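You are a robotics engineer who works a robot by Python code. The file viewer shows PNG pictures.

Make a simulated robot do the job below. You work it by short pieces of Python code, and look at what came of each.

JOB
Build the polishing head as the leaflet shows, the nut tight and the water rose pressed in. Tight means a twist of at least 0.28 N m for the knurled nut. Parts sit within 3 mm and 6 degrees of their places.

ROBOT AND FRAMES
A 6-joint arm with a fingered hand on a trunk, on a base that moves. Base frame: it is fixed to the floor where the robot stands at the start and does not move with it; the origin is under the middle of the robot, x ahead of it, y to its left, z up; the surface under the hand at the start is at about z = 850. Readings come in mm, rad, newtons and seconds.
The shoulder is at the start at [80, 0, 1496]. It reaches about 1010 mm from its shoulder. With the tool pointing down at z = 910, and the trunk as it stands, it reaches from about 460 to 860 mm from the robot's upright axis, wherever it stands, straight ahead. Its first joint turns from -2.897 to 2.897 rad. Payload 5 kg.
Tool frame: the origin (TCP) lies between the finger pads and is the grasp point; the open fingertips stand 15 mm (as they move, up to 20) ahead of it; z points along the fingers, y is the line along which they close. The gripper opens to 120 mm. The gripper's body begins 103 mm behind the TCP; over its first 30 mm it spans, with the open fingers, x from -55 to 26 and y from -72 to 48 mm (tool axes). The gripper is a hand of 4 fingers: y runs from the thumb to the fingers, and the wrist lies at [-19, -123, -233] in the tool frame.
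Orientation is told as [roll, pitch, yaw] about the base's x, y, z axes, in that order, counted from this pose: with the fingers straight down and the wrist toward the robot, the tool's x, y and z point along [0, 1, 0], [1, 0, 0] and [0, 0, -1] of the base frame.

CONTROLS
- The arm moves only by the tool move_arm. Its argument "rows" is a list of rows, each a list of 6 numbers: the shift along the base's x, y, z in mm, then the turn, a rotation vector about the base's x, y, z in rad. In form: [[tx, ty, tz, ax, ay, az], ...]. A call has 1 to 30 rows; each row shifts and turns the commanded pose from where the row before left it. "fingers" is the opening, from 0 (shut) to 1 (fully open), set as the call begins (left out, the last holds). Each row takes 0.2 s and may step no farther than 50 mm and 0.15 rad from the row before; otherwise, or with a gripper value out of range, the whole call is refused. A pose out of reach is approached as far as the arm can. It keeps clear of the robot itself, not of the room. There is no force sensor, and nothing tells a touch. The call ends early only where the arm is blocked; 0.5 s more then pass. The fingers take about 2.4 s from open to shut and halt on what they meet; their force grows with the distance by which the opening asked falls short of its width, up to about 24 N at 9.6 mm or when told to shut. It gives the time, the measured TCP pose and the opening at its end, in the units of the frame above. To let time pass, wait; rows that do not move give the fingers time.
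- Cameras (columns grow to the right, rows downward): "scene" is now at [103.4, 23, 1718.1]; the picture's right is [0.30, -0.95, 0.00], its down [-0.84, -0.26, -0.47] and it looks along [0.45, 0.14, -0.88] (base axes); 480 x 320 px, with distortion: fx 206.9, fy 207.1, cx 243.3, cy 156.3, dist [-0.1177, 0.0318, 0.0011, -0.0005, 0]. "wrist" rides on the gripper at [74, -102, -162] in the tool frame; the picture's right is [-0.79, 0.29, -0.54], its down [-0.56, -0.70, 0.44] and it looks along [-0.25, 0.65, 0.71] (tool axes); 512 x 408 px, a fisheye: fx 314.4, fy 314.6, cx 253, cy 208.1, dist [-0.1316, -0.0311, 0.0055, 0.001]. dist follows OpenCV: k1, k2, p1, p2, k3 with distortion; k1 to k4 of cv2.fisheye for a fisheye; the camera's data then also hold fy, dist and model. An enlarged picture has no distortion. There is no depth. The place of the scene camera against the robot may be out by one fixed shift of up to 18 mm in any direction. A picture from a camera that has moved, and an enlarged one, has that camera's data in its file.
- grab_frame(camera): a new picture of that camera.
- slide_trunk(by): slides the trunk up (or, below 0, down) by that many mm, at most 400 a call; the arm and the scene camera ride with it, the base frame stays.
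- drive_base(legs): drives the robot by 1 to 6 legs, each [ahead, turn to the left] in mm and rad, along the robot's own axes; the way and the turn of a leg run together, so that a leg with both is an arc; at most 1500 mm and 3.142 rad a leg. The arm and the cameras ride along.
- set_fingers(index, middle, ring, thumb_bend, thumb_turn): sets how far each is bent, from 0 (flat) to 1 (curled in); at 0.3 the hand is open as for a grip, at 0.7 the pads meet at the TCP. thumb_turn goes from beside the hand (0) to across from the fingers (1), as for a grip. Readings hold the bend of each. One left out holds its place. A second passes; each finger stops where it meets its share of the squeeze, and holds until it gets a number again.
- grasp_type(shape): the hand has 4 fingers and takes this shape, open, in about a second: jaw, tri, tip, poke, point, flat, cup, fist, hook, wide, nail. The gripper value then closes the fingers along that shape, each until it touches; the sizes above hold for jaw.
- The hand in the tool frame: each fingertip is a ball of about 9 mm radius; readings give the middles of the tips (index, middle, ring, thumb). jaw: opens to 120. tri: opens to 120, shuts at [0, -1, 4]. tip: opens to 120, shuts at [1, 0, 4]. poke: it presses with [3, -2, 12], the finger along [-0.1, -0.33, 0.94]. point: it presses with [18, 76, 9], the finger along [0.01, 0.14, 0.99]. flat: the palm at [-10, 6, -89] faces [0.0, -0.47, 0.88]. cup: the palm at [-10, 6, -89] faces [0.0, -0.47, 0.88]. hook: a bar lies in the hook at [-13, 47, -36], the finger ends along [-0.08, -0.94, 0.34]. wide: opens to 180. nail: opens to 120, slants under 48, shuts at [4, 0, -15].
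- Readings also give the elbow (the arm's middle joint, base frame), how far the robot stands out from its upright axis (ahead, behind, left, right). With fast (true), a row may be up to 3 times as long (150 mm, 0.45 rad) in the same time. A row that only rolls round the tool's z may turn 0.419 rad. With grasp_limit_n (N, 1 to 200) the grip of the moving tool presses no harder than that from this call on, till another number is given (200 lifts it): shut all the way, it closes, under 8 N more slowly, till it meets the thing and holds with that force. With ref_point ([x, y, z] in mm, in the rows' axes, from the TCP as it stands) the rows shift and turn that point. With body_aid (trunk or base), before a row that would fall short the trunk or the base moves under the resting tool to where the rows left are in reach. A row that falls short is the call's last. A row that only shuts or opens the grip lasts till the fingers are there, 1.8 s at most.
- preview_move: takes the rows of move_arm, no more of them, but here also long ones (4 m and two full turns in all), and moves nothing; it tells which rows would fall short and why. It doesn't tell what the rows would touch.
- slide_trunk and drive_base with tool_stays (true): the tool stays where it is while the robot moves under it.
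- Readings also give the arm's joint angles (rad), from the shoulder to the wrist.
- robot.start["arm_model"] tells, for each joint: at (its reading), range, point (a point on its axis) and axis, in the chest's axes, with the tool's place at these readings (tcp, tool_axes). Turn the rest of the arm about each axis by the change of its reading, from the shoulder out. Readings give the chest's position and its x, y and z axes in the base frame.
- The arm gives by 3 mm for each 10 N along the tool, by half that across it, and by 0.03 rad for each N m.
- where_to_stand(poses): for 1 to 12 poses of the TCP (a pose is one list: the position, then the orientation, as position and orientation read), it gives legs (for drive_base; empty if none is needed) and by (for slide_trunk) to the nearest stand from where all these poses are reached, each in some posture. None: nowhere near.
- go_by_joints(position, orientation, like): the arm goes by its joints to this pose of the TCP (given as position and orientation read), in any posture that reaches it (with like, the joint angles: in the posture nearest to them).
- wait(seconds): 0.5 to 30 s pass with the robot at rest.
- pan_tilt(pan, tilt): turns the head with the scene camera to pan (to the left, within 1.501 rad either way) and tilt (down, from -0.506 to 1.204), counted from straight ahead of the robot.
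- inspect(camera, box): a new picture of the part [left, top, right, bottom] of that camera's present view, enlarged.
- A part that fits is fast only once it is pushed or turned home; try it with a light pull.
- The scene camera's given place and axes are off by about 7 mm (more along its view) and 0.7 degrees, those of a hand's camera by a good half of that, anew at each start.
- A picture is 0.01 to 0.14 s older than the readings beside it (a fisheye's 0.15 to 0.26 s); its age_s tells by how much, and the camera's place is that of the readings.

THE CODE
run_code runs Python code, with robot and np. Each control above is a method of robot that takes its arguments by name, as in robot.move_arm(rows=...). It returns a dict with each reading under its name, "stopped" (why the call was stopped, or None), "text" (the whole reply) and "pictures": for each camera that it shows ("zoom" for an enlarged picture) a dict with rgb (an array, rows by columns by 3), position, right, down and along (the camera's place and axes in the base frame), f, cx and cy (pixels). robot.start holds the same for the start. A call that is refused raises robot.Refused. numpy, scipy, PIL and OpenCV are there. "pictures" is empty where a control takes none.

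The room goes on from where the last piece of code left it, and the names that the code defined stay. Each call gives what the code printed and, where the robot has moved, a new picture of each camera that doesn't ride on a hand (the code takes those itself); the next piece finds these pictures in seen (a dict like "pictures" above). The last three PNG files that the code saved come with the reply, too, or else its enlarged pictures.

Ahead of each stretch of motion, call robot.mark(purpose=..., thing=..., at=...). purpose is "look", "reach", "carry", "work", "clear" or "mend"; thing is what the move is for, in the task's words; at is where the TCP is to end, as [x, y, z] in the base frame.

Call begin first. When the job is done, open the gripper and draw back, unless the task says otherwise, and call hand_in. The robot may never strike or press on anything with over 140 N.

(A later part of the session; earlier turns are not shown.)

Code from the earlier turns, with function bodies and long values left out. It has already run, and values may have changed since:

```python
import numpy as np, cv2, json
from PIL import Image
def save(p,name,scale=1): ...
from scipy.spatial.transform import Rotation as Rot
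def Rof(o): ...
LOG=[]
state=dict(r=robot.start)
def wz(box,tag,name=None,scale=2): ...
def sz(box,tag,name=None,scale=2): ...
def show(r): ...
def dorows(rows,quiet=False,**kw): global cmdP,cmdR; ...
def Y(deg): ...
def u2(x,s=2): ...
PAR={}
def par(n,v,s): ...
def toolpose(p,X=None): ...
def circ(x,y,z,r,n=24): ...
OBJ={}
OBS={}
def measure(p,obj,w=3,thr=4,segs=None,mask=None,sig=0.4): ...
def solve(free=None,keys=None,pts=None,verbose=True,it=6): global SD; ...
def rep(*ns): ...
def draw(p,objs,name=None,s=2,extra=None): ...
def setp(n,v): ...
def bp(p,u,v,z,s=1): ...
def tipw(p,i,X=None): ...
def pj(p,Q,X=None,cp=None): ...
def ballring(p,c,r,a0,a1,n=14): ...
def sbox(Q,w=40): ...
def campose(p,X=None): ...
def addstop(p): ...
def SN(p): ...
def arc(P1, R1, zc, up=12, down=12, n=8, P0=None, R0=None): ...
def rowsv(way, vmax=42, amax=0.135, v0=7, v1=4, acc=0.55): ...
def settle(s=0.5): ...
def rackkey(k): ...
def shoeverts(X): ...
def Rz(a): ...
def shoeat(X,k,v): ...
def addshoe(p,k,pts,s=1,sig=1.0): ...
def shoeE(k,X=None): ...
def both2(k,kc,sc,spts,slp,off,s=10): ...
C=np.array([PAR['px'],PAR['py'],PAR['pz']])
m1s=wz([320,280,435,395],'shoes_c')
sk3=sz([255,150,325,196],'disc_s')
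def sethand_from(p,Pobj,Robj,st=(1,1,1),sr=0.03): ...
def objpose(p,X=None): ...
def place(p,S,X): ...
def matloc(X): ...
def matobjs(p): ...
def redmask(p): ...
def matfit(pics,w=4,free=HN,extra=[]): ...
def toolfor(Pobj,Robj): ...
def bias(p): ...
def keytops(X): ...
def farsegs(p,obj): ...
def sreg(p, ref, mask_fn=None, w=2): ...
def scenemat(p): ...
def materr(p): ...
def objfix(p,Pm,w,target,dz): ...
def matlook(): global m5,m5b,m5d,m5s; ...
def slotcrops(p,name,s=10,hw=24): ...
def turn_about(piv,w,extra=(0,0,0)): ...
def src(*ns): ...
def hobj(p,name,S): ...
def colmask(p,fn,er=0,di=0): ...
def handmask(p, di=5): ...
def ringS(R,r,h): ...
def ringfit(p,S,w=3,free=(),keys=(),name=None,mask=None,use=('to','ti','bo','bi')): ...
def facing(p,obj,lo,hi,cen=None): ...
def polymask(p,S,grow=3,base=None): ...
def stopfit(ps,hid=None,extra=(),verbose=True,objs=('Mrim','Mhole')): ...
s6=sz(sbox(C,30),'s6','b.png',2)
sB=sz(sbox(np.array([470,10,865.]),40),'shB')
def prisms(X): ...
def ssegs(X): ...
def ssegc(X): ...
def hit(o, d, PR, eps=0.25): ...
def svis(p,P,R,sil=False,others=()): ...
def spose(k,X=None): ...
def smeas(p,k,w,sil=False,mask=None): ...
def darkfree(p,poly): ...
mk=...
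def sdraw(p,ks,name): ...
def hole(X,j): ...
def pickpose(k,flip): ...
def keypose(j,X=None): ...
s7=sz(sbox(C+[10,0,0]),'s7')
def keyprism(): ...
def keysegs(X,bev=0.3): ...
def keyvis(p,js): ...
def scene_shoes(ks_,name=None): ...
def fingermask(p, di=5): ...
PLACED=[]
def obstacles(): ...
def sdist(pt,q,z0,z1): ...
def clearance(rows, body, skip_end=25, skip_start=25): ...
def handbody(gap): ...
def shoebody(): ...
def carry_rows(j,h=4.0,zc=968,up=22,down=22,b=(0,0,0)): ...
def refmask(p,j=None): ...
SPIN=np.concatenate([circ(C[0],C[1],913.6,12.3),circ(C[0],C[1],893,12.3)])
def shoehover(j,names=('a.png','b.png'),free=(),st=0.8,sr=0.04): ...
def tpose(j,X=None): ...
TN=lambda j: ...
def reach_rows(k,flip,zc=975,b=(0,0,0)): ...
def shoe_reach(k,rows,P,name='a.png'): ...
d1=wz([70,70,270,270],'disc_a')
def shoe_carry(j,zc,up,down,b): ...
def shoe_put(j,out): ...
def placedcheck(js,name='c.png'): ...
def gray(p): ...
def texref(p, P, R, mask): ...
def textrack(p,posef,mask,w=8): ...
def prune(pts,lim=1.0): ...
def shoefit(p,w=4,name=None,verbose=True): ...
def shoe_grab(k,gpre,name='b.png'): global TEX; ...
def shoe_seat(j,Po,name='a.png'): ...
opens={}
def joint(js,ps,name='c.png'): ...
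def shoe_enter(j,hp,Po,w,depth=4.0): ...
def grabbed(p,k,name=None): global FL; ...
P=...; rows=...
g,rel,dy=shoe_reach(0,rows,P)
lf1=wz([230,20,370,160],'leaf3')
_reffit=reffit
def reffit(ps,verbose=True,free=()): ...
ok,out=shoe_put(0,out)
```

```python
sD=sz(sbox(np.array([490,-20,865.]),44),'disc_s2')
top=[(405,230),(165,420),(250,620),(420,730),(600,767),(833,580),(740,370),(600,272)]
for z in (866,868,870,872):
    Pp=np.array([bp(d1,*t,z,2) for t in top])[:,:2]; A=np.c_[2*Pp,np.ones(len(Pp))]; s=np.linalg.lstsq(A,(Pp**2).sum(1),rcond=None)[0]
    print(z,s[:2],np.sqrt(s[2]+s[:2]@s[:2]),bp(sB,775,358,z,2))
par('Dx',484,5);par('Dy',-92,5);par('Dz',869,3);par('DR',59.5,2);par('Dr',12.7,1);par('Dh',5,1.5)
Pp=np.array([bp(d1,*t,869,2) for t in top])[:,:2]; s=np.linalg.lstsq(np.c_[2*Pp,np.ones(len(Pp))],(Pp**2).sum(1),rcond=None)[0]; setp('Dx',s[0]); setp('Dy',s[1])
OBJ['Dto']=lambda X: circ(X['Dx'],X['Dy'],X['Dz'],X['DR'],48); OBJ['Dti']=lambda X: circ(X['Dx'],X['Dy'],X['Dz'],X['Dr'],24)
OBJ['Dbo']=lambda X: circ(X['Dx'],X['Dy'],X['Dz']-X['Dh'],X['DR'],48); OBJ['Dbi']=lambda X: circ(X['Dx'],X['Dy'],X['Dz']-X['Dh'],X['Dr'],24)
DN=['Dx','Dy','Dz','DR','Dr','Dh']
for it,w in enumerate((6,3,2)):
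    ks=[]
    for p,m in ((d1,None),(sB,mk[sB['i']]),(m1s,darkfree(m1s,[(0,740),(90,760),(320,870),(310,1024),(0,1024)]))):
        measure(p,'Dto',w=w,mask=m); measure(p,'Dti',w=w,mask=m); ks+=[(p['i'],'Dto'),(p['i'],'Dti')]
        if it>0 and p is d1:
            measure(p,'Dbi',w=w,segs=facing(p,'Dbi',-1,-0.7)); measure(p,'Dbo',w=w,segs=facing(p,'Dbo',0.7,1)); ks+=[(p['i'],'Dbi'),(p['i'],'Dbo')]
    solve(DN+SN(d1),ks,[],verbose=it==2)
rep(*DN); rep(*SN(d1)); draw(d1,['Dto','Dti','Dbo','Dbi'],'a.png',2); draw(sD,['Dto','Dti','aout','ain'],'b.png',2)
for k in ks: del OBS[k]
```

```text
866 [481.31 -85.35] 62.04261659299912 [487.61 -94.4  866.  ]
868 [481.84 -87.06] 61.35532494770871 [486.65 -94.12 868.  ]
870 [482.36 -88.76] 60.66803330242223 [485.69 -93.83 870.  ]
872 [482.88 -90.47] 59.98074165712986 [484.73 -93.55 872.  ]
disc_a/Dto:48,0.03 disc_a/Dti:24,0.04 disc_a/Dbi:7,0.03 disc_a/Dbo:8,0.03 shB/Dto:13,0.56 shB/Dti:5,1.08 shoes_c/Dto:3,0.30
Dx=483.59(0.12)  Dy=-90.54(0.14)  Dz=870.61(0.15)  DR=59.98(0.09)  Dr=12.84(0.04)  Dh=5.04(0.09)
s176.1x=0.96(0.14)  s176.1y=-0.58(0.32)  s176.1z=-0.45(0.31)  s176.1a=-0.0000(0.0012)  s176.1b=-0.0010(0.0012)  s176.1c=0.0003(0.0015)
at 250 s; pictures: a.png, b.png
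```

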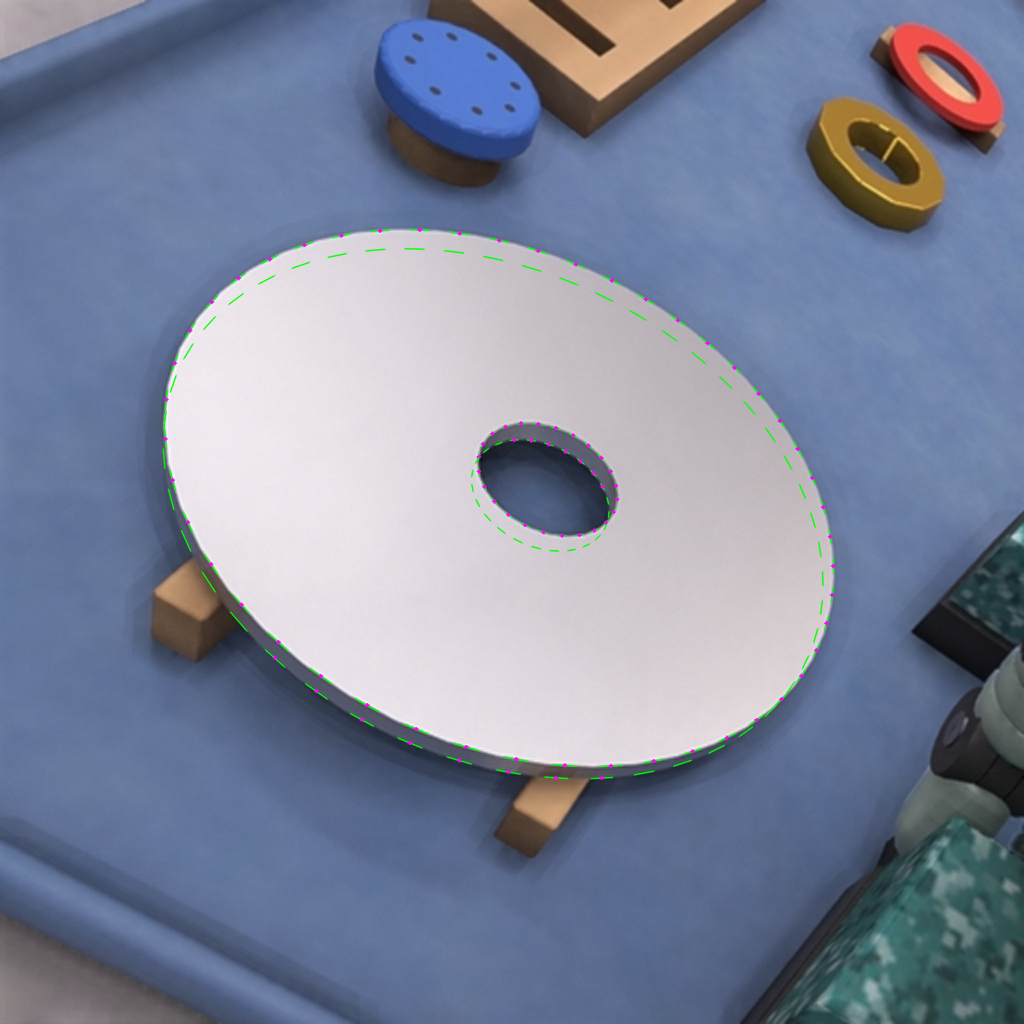

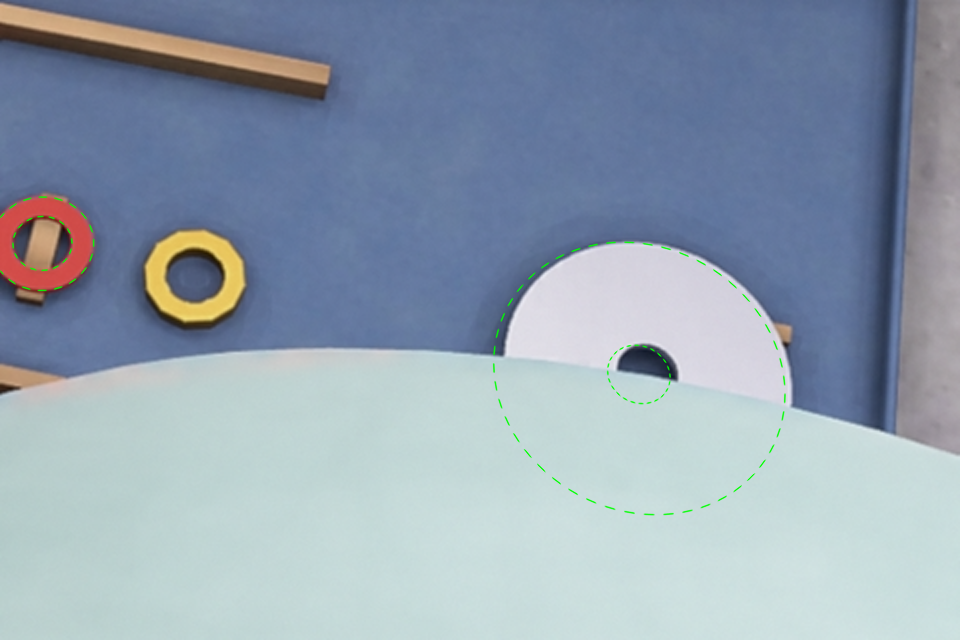

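```python
cp=campose(d1)[0]; D0=np.array([PAR['Dx'],PAR['Dy'],PAR['Dz']]); f=(cp[2]-875)/(cp[2]-D0[2]); D1=cp+(D0-cp)*f
par('Dx',D1[0],5);par('Dy',D1[1],5);par('Dz',875,4);par('DR',PAR['DR']*f,2);par('Dr',PAR['Dr']*f,1);par('Dh',5,1.5)
for n in SN(d1): PAR[n]=0
for it,w in enumerate((5,3,2)):
    ks=[]
    for p,m in ((d1,None),(sB,mk[sB['i']]),(sk3,darkfree(sk3,[(0,410),(200,405),(450,425),(740,485),(960,555),(960,640),(0,640)])),(m1s,darkfree(m1s,[(0,740),(90,760),(320,870),(310,1024),(0,1024)]))):
        measure(p,'Dto',w=w,mask=m); measure(p,'Dti',w=w,mask=m); ks+=[(p['i'],'Dto'),(p['i'],'Dti')]
        if it>0 and p is d1:
            measure(p,'Dbi',w=w,segs=facing(p,'Dbi',-1,-0.7)); measure(p,'Dbo',w=w,segs=facing(p,'Dbo',0.7,1)); ks+=[(p['i'],'Dbi'),(p['i'],'Dbo')]
    solve(DN+SN(d1),ks,[],verbose=it==2)
rep(*DN); rep(*SN(d1)); draw(m1s,['Dto','Dti','Dbo'],'a.png',2); draw(sD,['Dto','Dti','aout','ain'],'b.png',2)
for k in ks: del OBS[k]
for nm,uv_ in (('bar1 top',[(153,598),(200,620),(193,557)]),('bar2 top',[(514,808),(555,827),(590,778)])):
    print(nm,[np.round(bp(d1,*t,PAR['Dz']-PAR['Dh'],2),1) for t in uv_])
print('bar feet',[np.round(bp(d1,*t,856,2),1) for t in [(151,637),(196,661),(496,836),(534,857)]])
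```

```text
disc_a/Dto:48,0.05 disc_a/Dti:24,0.08 disc_a/Dbi:7,0.04 disc_a/Dbo:8,0.01 shB/Dto:31,0.31 shB/Dti:24,0.19 disc_s/Dto:31,0.29 disc_s/Dti:24,0.24 shoes_c/Dto:17,0.08
Dx=483.71(0.06)  Dy=-93.27(0.05)  Dz=874.06(0.07)  DR=58.99(0.04)  Dr=12.60(0.03)  Dh=4.94(0.09)
s176.1x=0.34(0.09)  s176.1y=-0.73(0.20)  s176.1z=-0.02(0.23)  s176.1a=0.0002(0.0012)  s176.1b=-0.0005(0.0011)  s176.1c=0.0008(0.0015)
bar1 top [array([ 458.5, -155.1,  869.1]), array([ 465. , -153.7,  869.1]), array([ 456.9, -145.9,  869.1])]
bar2 top [array([ 517.8, -149. ,  869.1]), array([ 524.7, -147.5,  869.1]), array([ 524. , -136.3,  869.1])]
bar feet [array([ 457.9, -154.4,  856. ]), array([ 464.9, -153.4,  856. ]), array([ 517.8, -148.4,  856. ]), array([ 524.9, -147.6,  856. ])]
at 250 s; pictures: a.png, b.png
```

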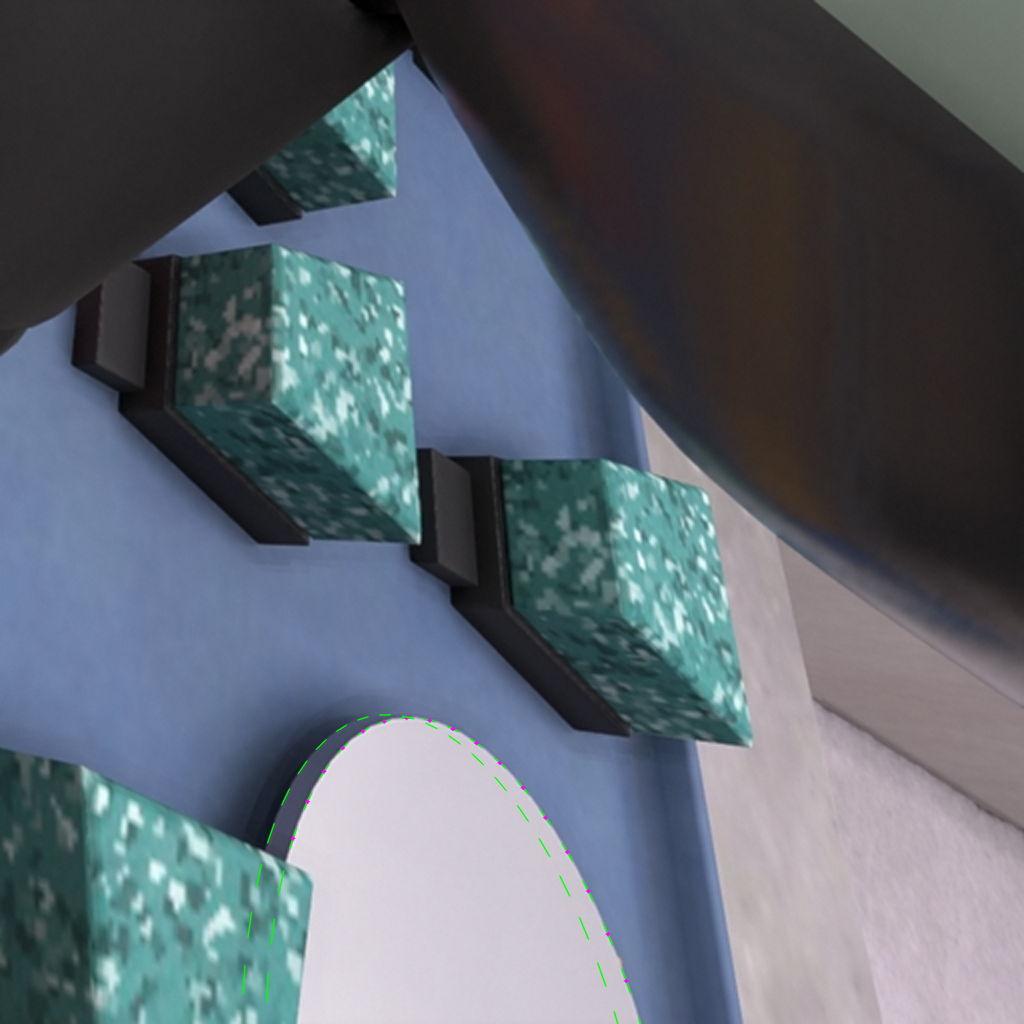

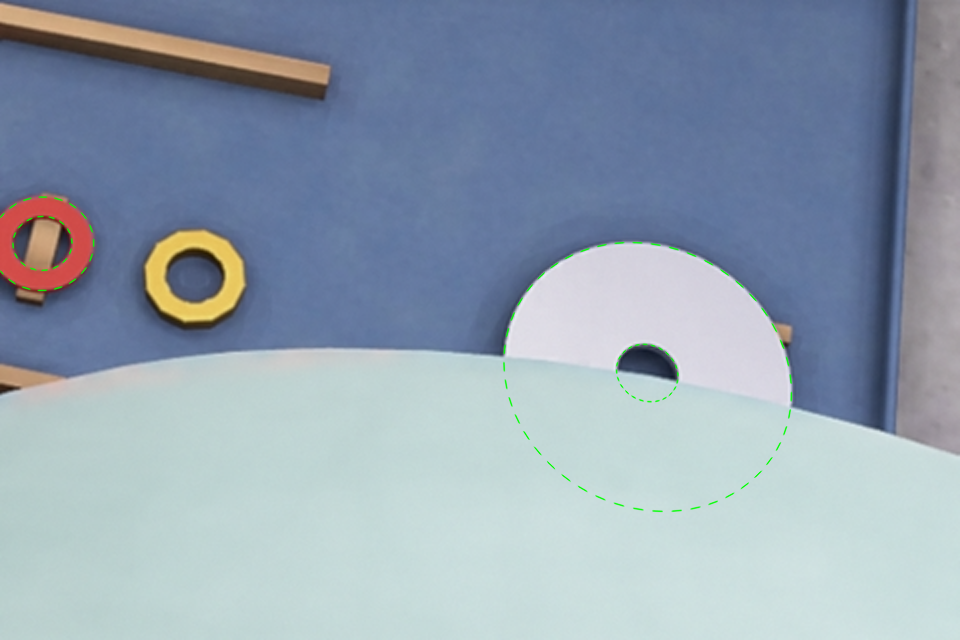

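```python
def onplane(p,uv_,x,P=None,R=None,s=2):
    P=p['tcp'] if P is None else P; R=Rof(p['ori']) if R is None else R
    cp,Rc,k=campose(p); u_,v_=u2(uv_,s); d=R.T@(Rc@np.array([(u_-p['cx'])/p['f'],(v_-p['cy'])/p['f'],1])); o=R.T@(cp-P); return o+d*(x-o[0])/d[0]
for nm,p,pts in (('s7',s7,[(552,132),(503,200),(455,178)]),('s6',s6,[(620,185),(546,240),(520,160)])):
    for q in pts: print(nm,q,np.round(onplane(p,q,-45)),np.round(onplane(p,q,-22)))
def crop(p,box,sc=5):
    x0,y0,x1,y1=[v//2 for v in box]; return cv2.resize(p['rgb'][y0:y1,x0:x1],None,fx=sc,fy=sc,interpolation=cv2.INTER_CUBIC),(x0,y0)
for nm,p,box in (('a.png',s7,(300,0,660,360)),('b.png',s6,(350,60,710,440))):
    im,(x0,y0)=crop(p,box); im=np.ascontiguousarray(im); R=Rof(p['ori'])
    for t in p['tips']:
        q=(pj(p,p['tcp']+R@t)[0]-[x0,y0]+0.5)*5; cv2.circle(im,(int(q[0]),int(q[1])),6,(255,255,0),-1)
    Image.fromarray(np.clip(im.astype(float)*1.3,0,255).astype(np.uint8)).save(nm)
print(robot.start.keys())
print([(p['i'],p['tag'],np.round(np.degrees(p['ori'][2]))) for p in LOG if p['cam']=='scene' and 'hover' in p['tag']])
```

```text
s7 (552, 132) [-45.  34. -33.] [-22.  64.  19.]
s7 (503, 200) [-45.  -7. -50.] [-22.  21.   1.]
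s7 (455, 178) [-45. -25. -91.] [-22.   2. -43.]
s6 (620, 185) [-45.  20. -39.] [-22.  49.  13.]
s6 (546, 240) [-45. -17. -69.] [-22.  10. -19.]
s6 (520, 160) [ -45.  -13. -101.] [-22.  14. -53.]
dict_keys(['stopped', 'text', 'time', 'position', 'orientation', 'finger_gap', 'shape', 'bend', 'fingertips', 'joint angles', 'elbow', 'trunk travel left (down, up)', 'robot x, y, heading', 'stands out', 'chest position', 'chest axes', 'head pan, tilt', 'pictures', 'arm_model'])
[(31, 'k0_hovers', np.float64(122.0)), (42, 'hovers2', np.float64(62.0)), (63, 'hovers5', np.float64(62.0)), (87, 'hovers1', np.float64(2.0)), (90, 'hovers', np.float64(1.0)), (101, 'hovers4', np.float64(1.0)), (104, 'hovers', np.float64(-1.0)), (115, 'hovers', np.float64(121.0)), (118, 'hovers', np.float64(118.0)), (121, 'hovers', np.float64(120.0)), (141, 'mat_hovers', np.float64(5.0)), (145, 'mat_hovers', np.float64(4.0)), (149, 'mat_hovers', np.float64(5.0)), (153, 'mat_hovers', np.float64(5.0)), (157, 'mat_hovers', np.float64(5.0)), (163, 'mat_hovers', np.float64(5.0)), (167, 'mat_hovers', np.float64(5.0))]
at 250 s; pictures: a.png, b.png
```

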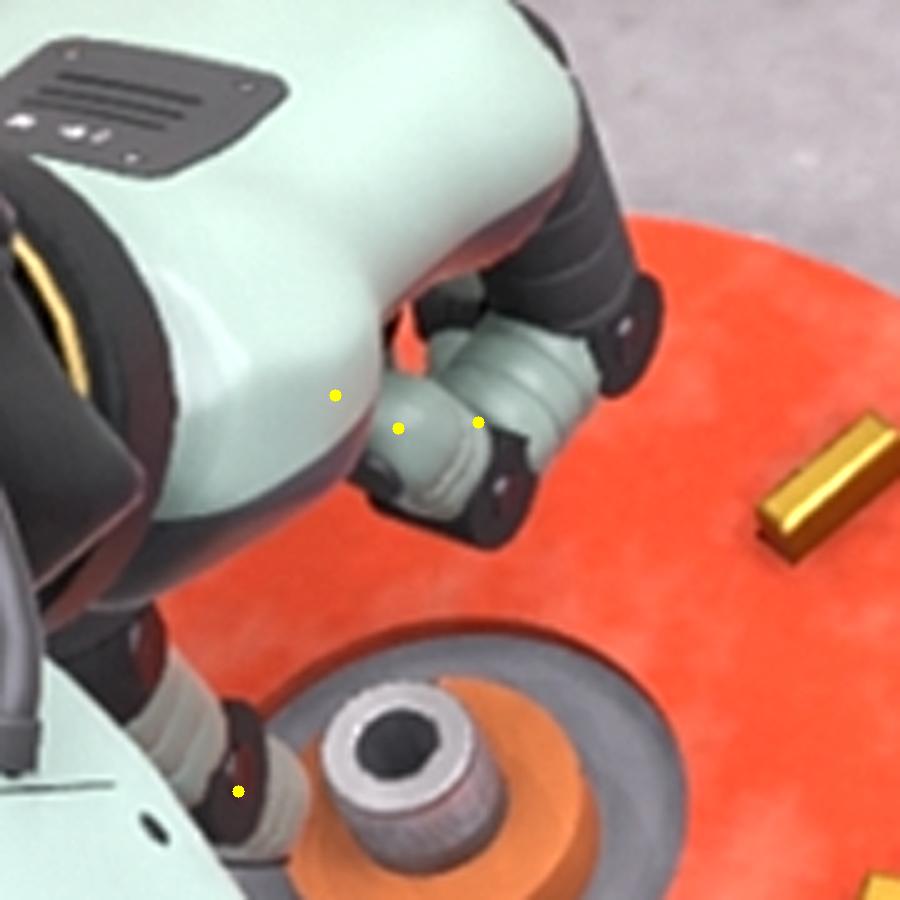

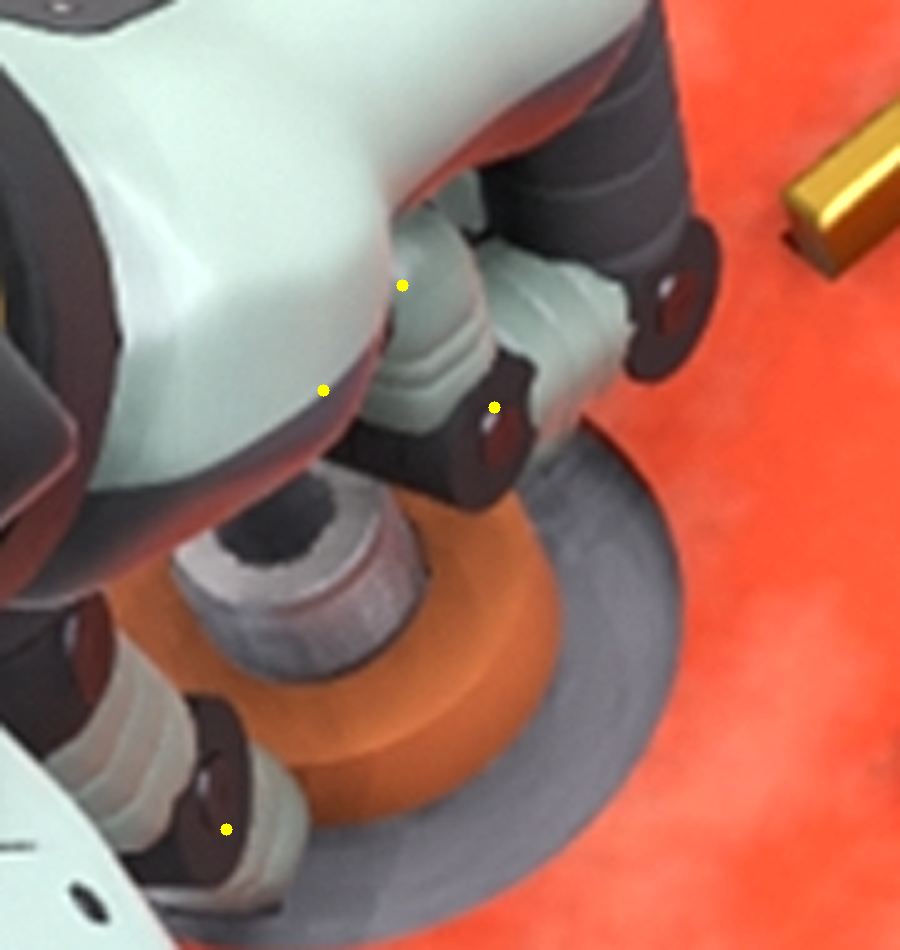

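```python
Dc=np.array([PAR['Dx'],PAR['Dy'],PAR['Dz']])
P=np.array([Dc[0]-1.5,Dc[1]-3,900.]); rows=rowsv(arc(P,Y(7),968,up=34,down=6)); print(len(rows),clearance(rows,handbody(64)),robot.preview_move(rows=rows)['text'].split('\n')[0])
robot.mark(purpose='reach',thing='clamp disc',at=[float(P[0]),float(P[1]),874.0])
dorows(rows,fingers=1.0,quiet=True)
r=robot.set_fingers(index=0.245,middle=1.0,ring=1.0,thumb_bend=0.245); state['r']=r; show(r)
r=settle(); print(r['bend'],r['shape'])
DB=[110,120,370,380]
e1=wz(DB,'disc_pre'); draw(e1,['Dto','Dti'],'a.png',2)
ps=sz(sbox(C+[10,0,15]),'plate_s'); joint([1,4,3,2,5,0],ps,'b.png'); e1s=sz(sbox(Dc+[40,0,40],40),'disc_pre_s','c.png')
```

```text
19 (np.float64(14.973355087145205), array([528., 468., 951.])) every row is in reach
t 255.7 stopped None pos [481.9, -94.9, 900.6] ori [0.002, 0.004, 0.122] gap 136.1
  cmd [482.21 -96.27 900.  ] [0.   0.   0.12] err [-0.31  1.37  0.6 ] [ 1.  4. -0.] tips [[8.1, 74.8, 0.6], [-14.1, 39.1, 3.8], [-33.5, -11.0, -73.2], [-0.9, -74.8, -0.1]] chest [-0.6, 0.2, 1511.2]
t 256.2 stopped None pos [481.9, -94.9, 900.6] ori [0.002, 0.004, 0.122] gap 136.5
  cmd [482.21 -96.27 900.  ] [0.   0.   0.12] err [-0.31  1.37  0.6 ] [ 1.  4. -0.] tips [[9.8, 76.1, 1.1], [-14.6, 26.4, 0.6], [-33.1, -12.0, -73.4], [-0.9, -74.8, -0.1]] chest [-0.6, 0.2, 1511.2]
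[0.25, 0.61, 1.0, 0.33, 0.97] fingers
plate_s/Mrim:19,0.10 plate_s/Mrimb:9,1.53 plate_s/Otop:28,0.07 plate_s/spi:12,0.16 plate_s/ts1:60,0.26 shoe_open/ts1:81,0.33 plate_s/ts4:64,0.17 shoe_open/ts4:79,0.50 plate_s/ts3:65,0.22 shoe_open/ts3:72,0.56 plate_s/ts2:64,0.15 shoe_open/ts2:84,0.78 plate_s/ts5:59,0.27 shoe_open/ts5:78,0.32 plate_s/ts0:76,0.27 shoe_open/ts0:78,0.27
T1x=0.16(0.30)  T1y=-0.44(0.16)  T1z=-0.46(0.47)  T1a=0.0017(0.0038)  T1b=-0.0017(0.0046)  T1c=-0.0127(0.0032)
T4x=-0.39(0.21)  T4y=0.31(0.14)  T4z=0.54(0.36)  T4a=-0.0005(0.0037)  T4b=-0.0021(0.0040)  T4c=0.0168(0.0028)
T3x=-0.07(0.19)  T3y=-0.76(0.12)  T3z=-0.28(0.33)  T3a=-0.0011(0.0037)  T3b=-0.0014(0.0044)  T3c=-0.0108(0.0029)
T2x=-0.27(0.13)  T2y=0.62(0.11)  T2z=0.64(0.16)  T2a=-0.0013(0.0037)  T2b=-0.0051(0.0043)  T2c=-0.0121(0.0029)
T5x=-0.55(0.15)  T5y=-0.21(0.10)  T5z=0.91(0.17)  T5a=0.0042(0.0040)  T5b=0.0026(0.0046)  T5c=-0.0053(0.0029)
T0x=-0.05(0.21)  T0y=0.74(0.10)  T0z=0.77(0.28)  T0a=0.0005(0.0035)  T0b=0.0009(0.0051)  T0c=0.0117(0.0028)
Mx=459.78(0.13)  My=426.99(0.12)  cs256.2x=-0.50(0.35)  cs256.2y=-0.40(0.34)  cs256.2z=0.33(0.25)  cs256.2a=0.0002(0.0003)  cs256.2b=-0.0001(0.0003)  cs256.2c=-0.0009(0.0006)
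at 256 s; pictures: scene, a.png, b.png, c.png
```

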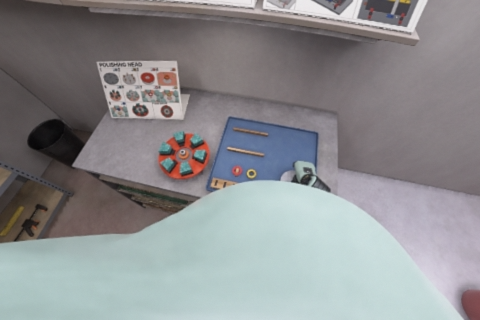

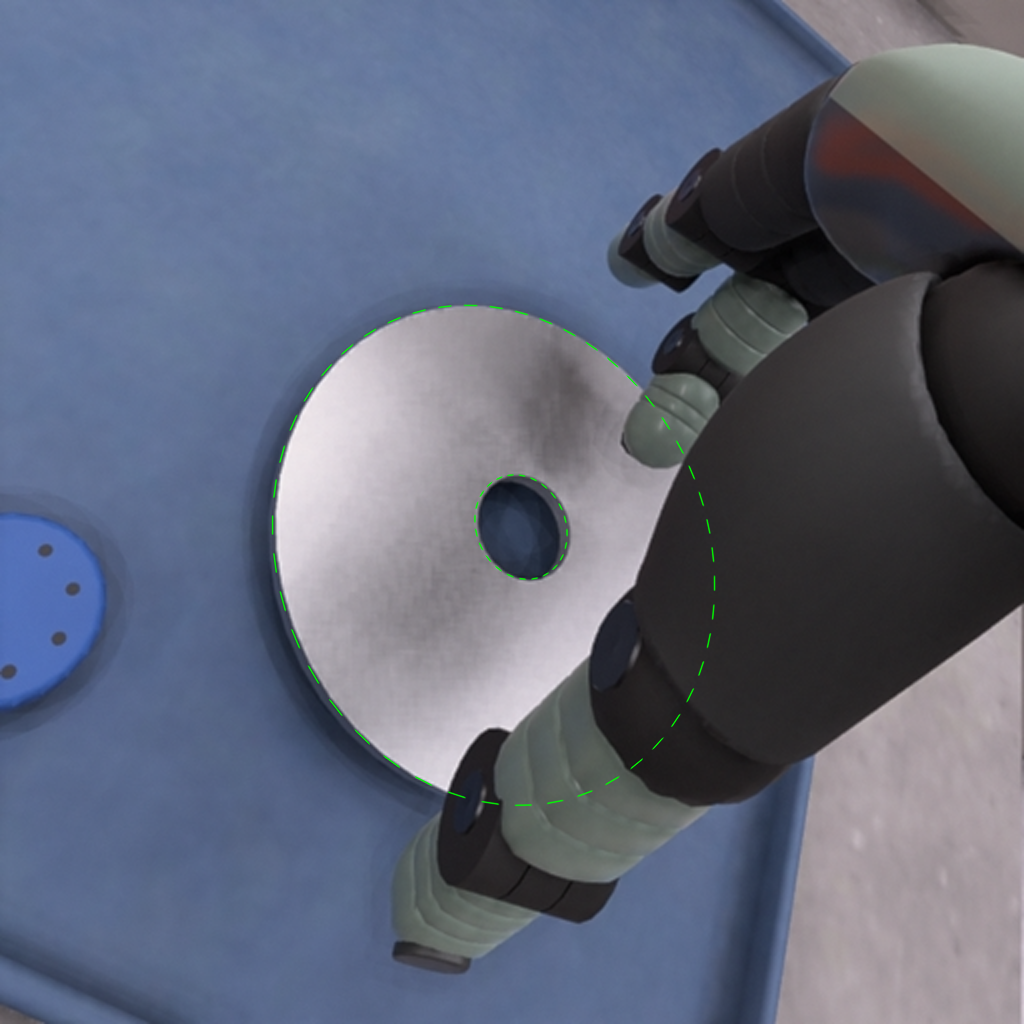

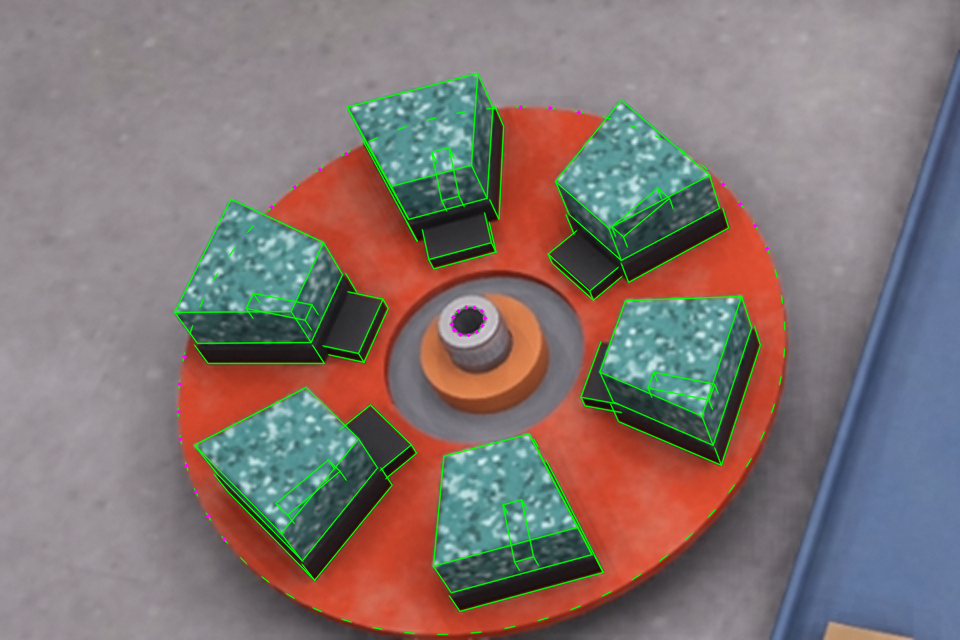

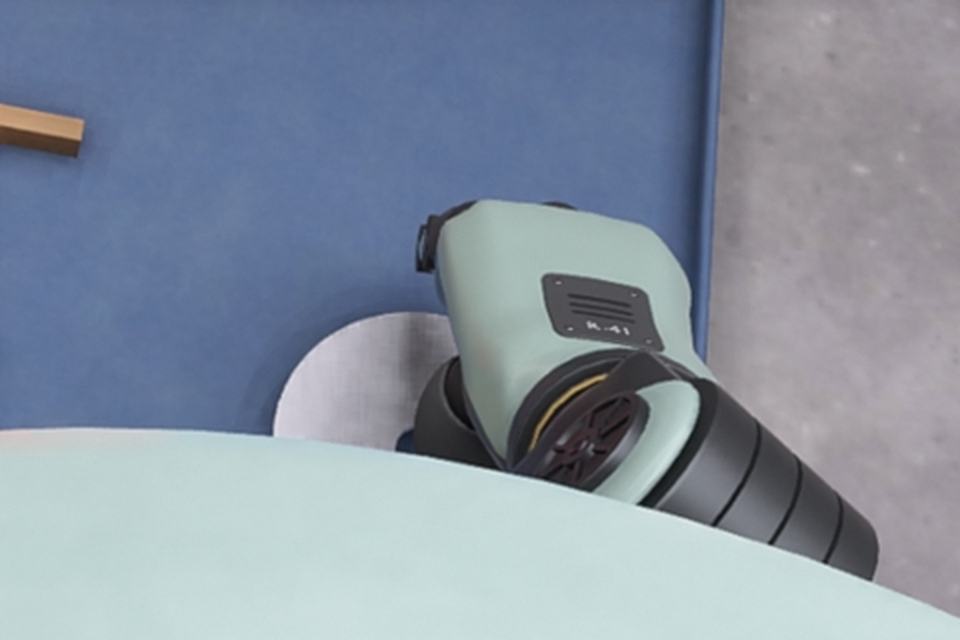

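```python
r=settle(); print(r['bend'],r['shape'])
e1=wz(DB,'disc_pre')
def discmask(p): return darkfree(p,[(380,1000),(385,860),(430,790),(480,715),(580,650),(615,585),(640,510),(600,440),(640,330),(590,250),(700,120),(900,20),(1024,20),(1024,1024)])
for w in (4,2):
    measure(e1,'Dto',w=w,mask=discmask(e1),segs=facing(e1,'Dto',-1,0.3)); measure(e1,'Dti',w=w); solve(SN(e1),[(e1['i'],'Dto'),(e1['i'],'Dti')],[],verbose=w<3)
rep(*SN(e1)); Pt,Rt=toolpose(e1); print('disc in tool',Rt.T@(Dc-Pt))
draw(e1,['Dto','Dti',ballring(e1,tipw(e1,0),9,0,360,24),ballring(e1,tipw(e1,3),9,0,360,24)],'a.png',2)
a=wz([235,170,315,230],'idx'); b=wz([195,290,285,380],'thumb'); 
draw(a,[ballring(a,tipw(a,0),9,0,360,24)],'b.png',2); draw(b,[ballring(b,tipw(b,3),9,0,360,24)],'c.png',2)
```

```text
t 256.7 stopped None pos [481.9, -94.9, 900.6] ori [0.002, 0.004, 0.122] gap 136.5
  cmd [482.21 -96.27 900.  ] [0.   0.   0.12] err [-0.31  1.37  0.6 ] [ 1.  4. -0.] tips [[9.8, 76.1, 1.1], [-13.1, 13.6, -4.7], [-33.1, -12.0, -73.4], [-0.9, -74.8, -0.1]] chest [-0.6, 0.2, 1511.2]
[0.25, 0.71, 1.0, 0.33, 0.97] fingers
disc_pre/Dto:15,0.06 disc_pre/Dti:24,0.10
s256.7x=-0.09(0.14)  s256.7y=0.61(0.07)  s256.7z=-0.41(0.21)  s256.7a=0.0005(0.0015)  s256.7b=-0.0002(0.0015)  s256.7c=0.0000(0.0016)
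disc in tool [ 0.93  1.97 26.27]
at 257 s; pictures: scene, a.png, b.png, c.png
```

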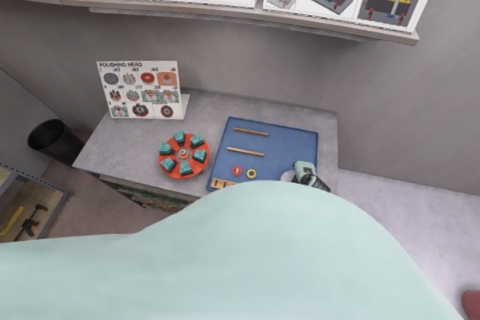

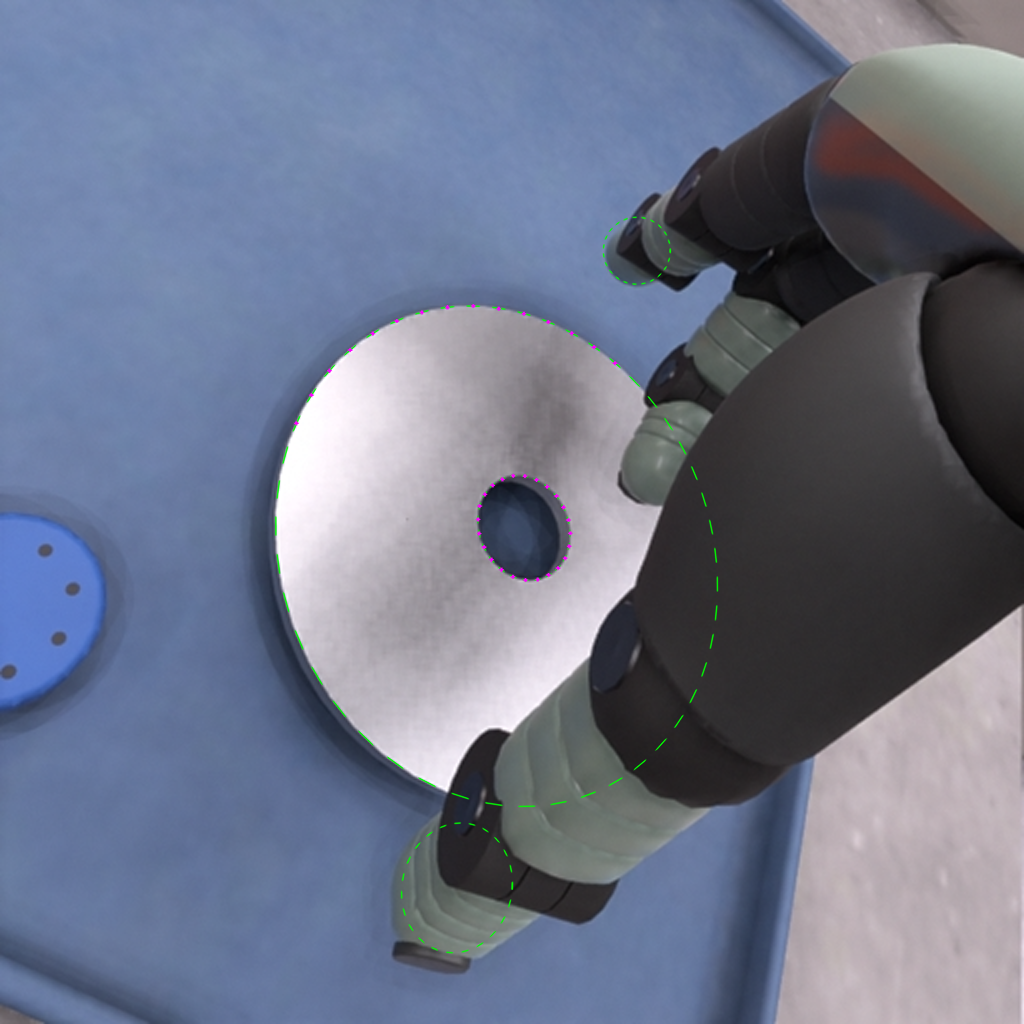

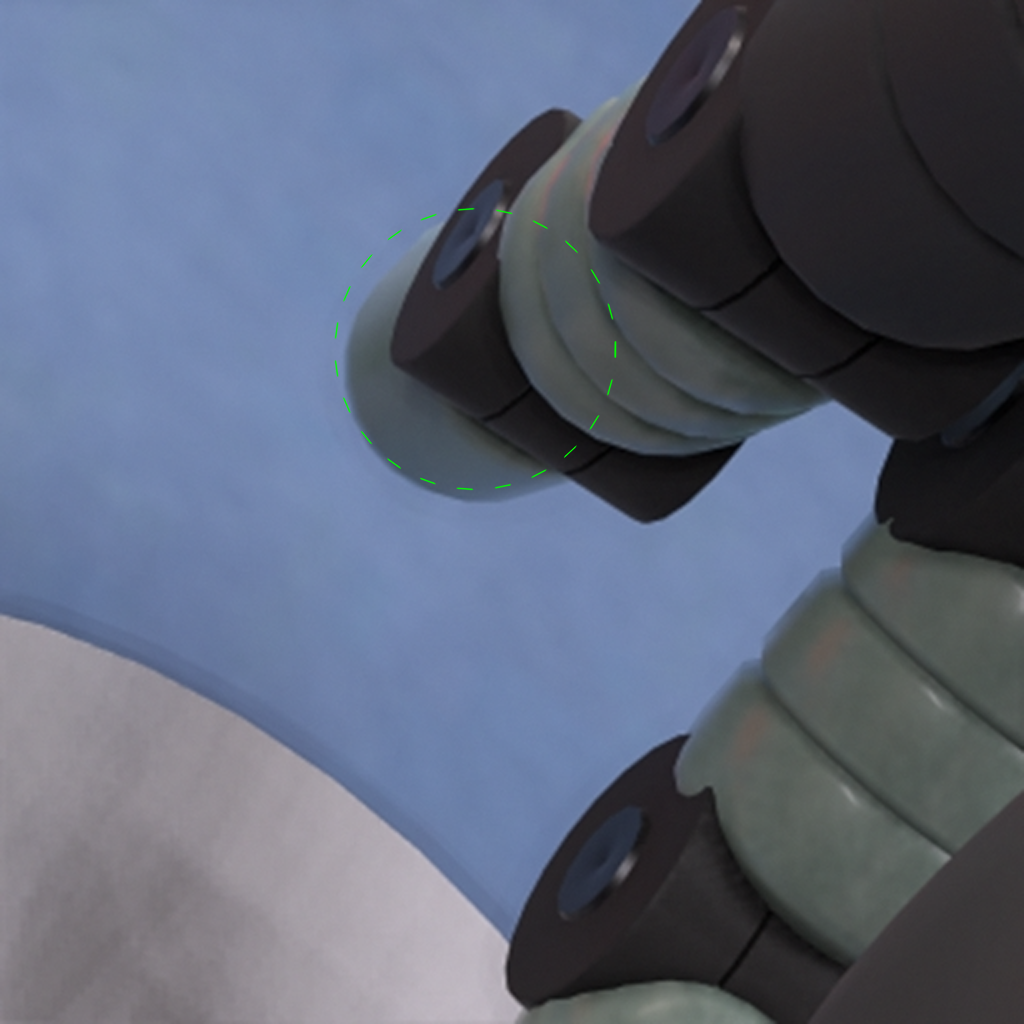

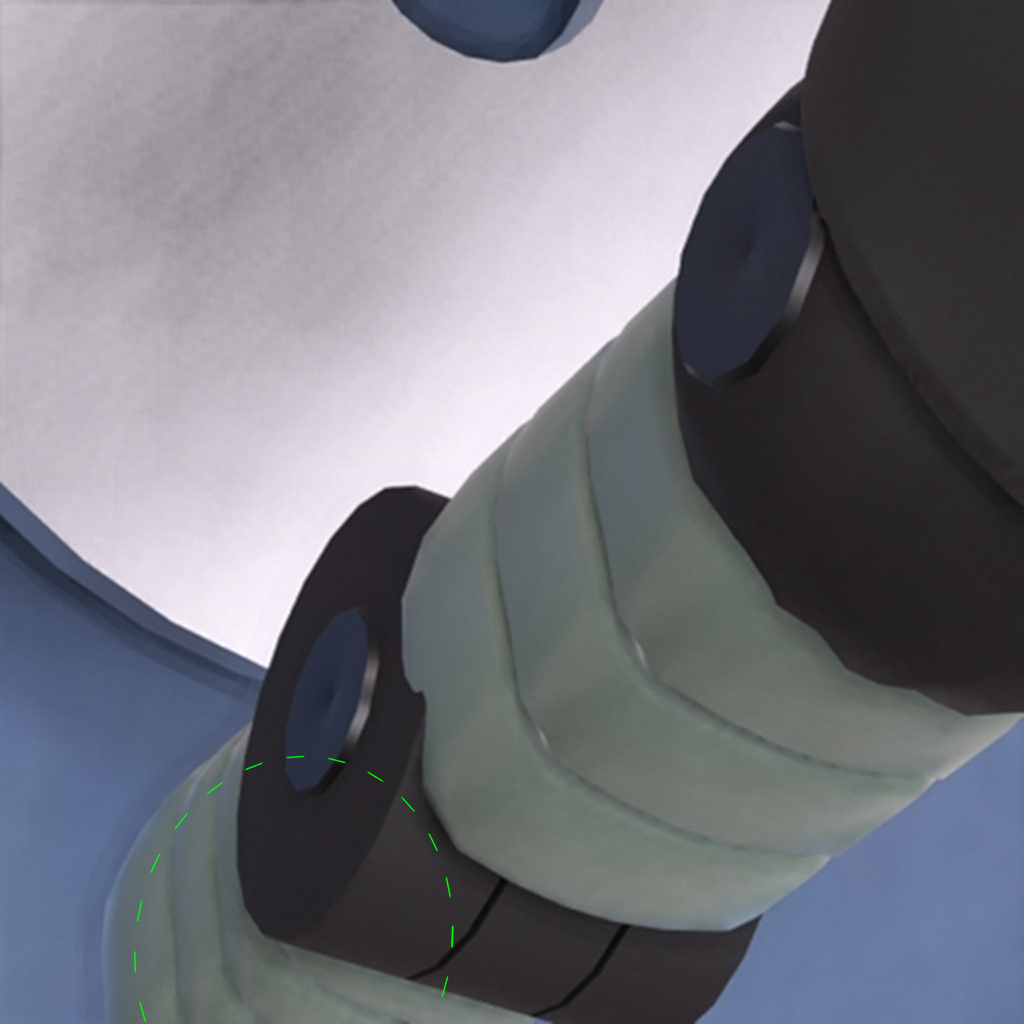

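```python
Pt,Rt=toolpose(e1)
print('index DIP',onplane(a,(470,235),21,Pt,Rt),'PIP',onplane(a,(693,75),22,Pt,Rt),'thumb IP',onplane(b,(330,698),12,Pt,Rt),'MP',onplane(b,(748,250),14,Pt,Rt))
tgt=Dc-Rt@np.array([4.3,0.3,0]); tgt[2]=873.6; d=tgt-Pt; print(d)
robot.mark(purpose='reach',thing='clamp disc',at=[float(v) for v in tgt])
rows=[[d[0]*0.3,d[1]*0.3,-1,0,0,0],[d[0]*0.4,d[1]*0.4,-2,0,0,0],[d[0]*0.3,d[1]*0.3,-3,0,0,0]]+[[0,0,(d[2]+6)*f,0,0,0] for f in (0.18,0.22,0.24,0.22,0.14)]
dorows([[float(v) for v in w] for w in rows],quiet=True); r=settle(); print(r['bend'])
e2=wz(DB,'disc_low')
for w in (4,2):
    measure(e2,'Dto',w=w,mask=discmask(e2),segs=facing(e2,'Dto',-1,0.3)); measure(e2,'Dti',w=w,mask=handmask(e2,3)|True); solve(SN(e2),[(e2['i'],'Dto'),(e2['i'],'Dti')],[],verbose=w<3)
Pt,Rt=toolpose(e2); print('disc in tool',Rt.T@(Dc-Pt)); draw(e2,['Dto','Dti'],'a.png',2)
```

```text
index DIP [ 21.    60.01 -20.4 ] PIP [ 22.    52.39 -44.65] thumb IP [ 12.   -68.39 -22.65] MP [ 14.   -50.96 -55.16]
[  1.99  -3.1  -26.74]
t 259.3 stopped None pos [484.4, -99.2, 873.4] ori [0.002, 0.004, 0.122] gap 136.9
  cmd [484.19 -99.36 873.26] [0.   0.   0.12] err [0.21 0.16 0.14] [ 1.  4. -0.] tips [[9.8, 76.1, 1.1], [-12.3, -21.6, -49.0], [-33.1, -12.0, -73.4], [-0.9, -74.8, -0.1]] chest [-0.6, 0.2, 1511.2]
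[0.25, 0.92, 1.0, 0.26, 0.97]
disc_low/Dto:12,0.07 disc_low/Dti:24,0.08
disc in tool [ 6.03  0.47 -0.97]
at 259 s; pictures: scene, a.png
```

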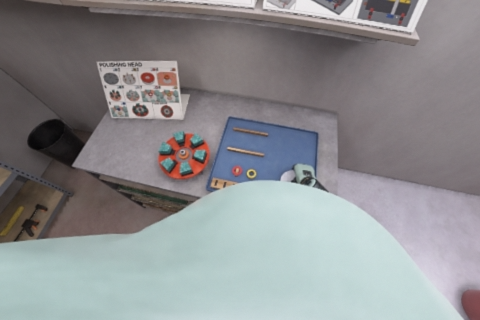

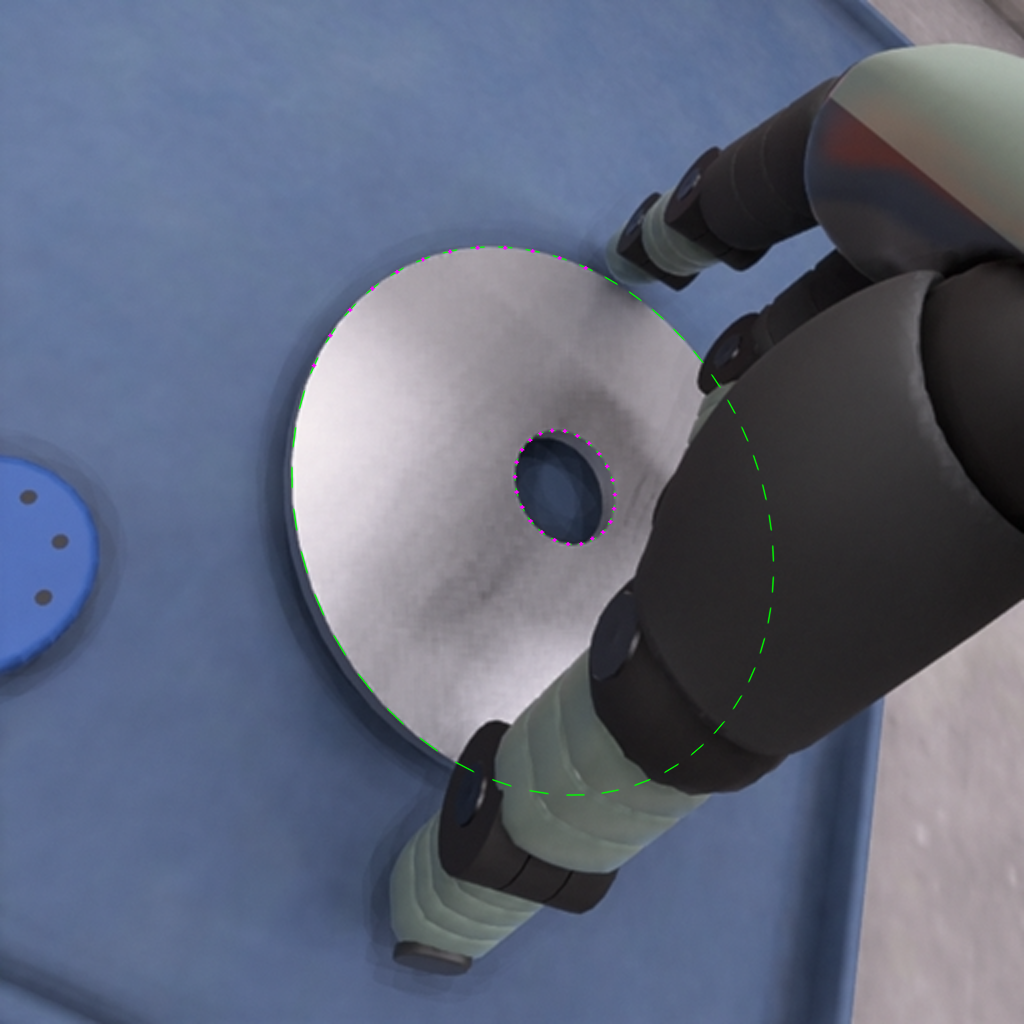

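```python
d=Rt@np.array([1.3,0,0]); dorows([[float(d[0]),float(d[1]),0.3,0,0,0]],quiet=True,grasp_limit_n=13)
r=robot.set_fingers(index=0.42,thumb_bend=0.42); state['r']=r; show(r); print(r['bend'])
r=settle(); print(r['bend'])
e3=wz(DB,'disc_shut'); addstop(e3)
DS=ringS(PAR['DR'],PAR['Dr'],PAR['Dh']); DS['to']=circ(0,0,0,PAR['DR'],72); DS['bo']=circ(0,0,-PAR['Dh'],PAR['DR'],72)
FL=toolpose(e3)[1].T@np.eye(3); sethand_from(e3,Dc,np.eye(3),st=(2,2,0.7),sr=0.02)
DM=darkfree(e3,[(380,1000),(385,830),(440,740),(480,670),(570,620),(615,560),(640,490),(685,380),(690,330),(600,300),(590,240),(700,120),(900,20),(1024,20),(1024,1024)])
ringfit(e3,DS,w=6,mask=DM,name='a.png'); Po,Ro=objpose(e3); print(Po-Dc,Rot.from_matrix(Ro).as_rotvec())
```

```text
t 261.3 stopped None pos [482.9, -98.4, 872.6] ori [0.002, 0.002, 0.122] gap 117.0
  cmd [484.03 -98.07 873.56] [0.   0.   0.12] err [-1.13 -0.33 -0.96] [ 2.  2. -0.] tips [[7.5, 69.1, 2.9], [-12.0, -14.9, -61.9], [-33.1, -12.0, -73.4], [1.8, -61.4, 3.0]] chest [-0.8, 0.2, 1511.2]
[0.3, 0.97, 1.0, 0.41, 0.97]
t 261.8 stopped None pos [483.4, -98.7, 872.6] ori [0.002, 0.004, 0.122] gap 116.6
  cmd [484.03 -98.07 873.56] [0.   0.   0.12] err [-0.63 -0.63 -0.96] [ 1.  4. -0.] tips [[8.0, 73.9, 2.3], [-11.5, -12.0, -65.0], [-33.1, -12.0, -73.4], [3.2, -58.3, 4.0]] chest [-0.6, 0.2, 1511.2]
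[0.28, 0.98, 1.0, 0.45, 0.97]
disc_shut/h_to:9,0.84 disc_shut/h_ti:8,0.16 disc_shut/h_bo:4,0.01 disc_shut/h_bi:5,0.37
hx=5.09(0.10)  hy=1.14(0.25)  hz=-0.96(0.35)  ha=-0.0168(0.0073)  hb=0.0457(0.0087)  hc=-0.0002(0.0200)
[ 0.56 -0.13 -0.42] [ 0.05 -0.01  0.  ]
at 262 s; pictures: scene, a.png
```

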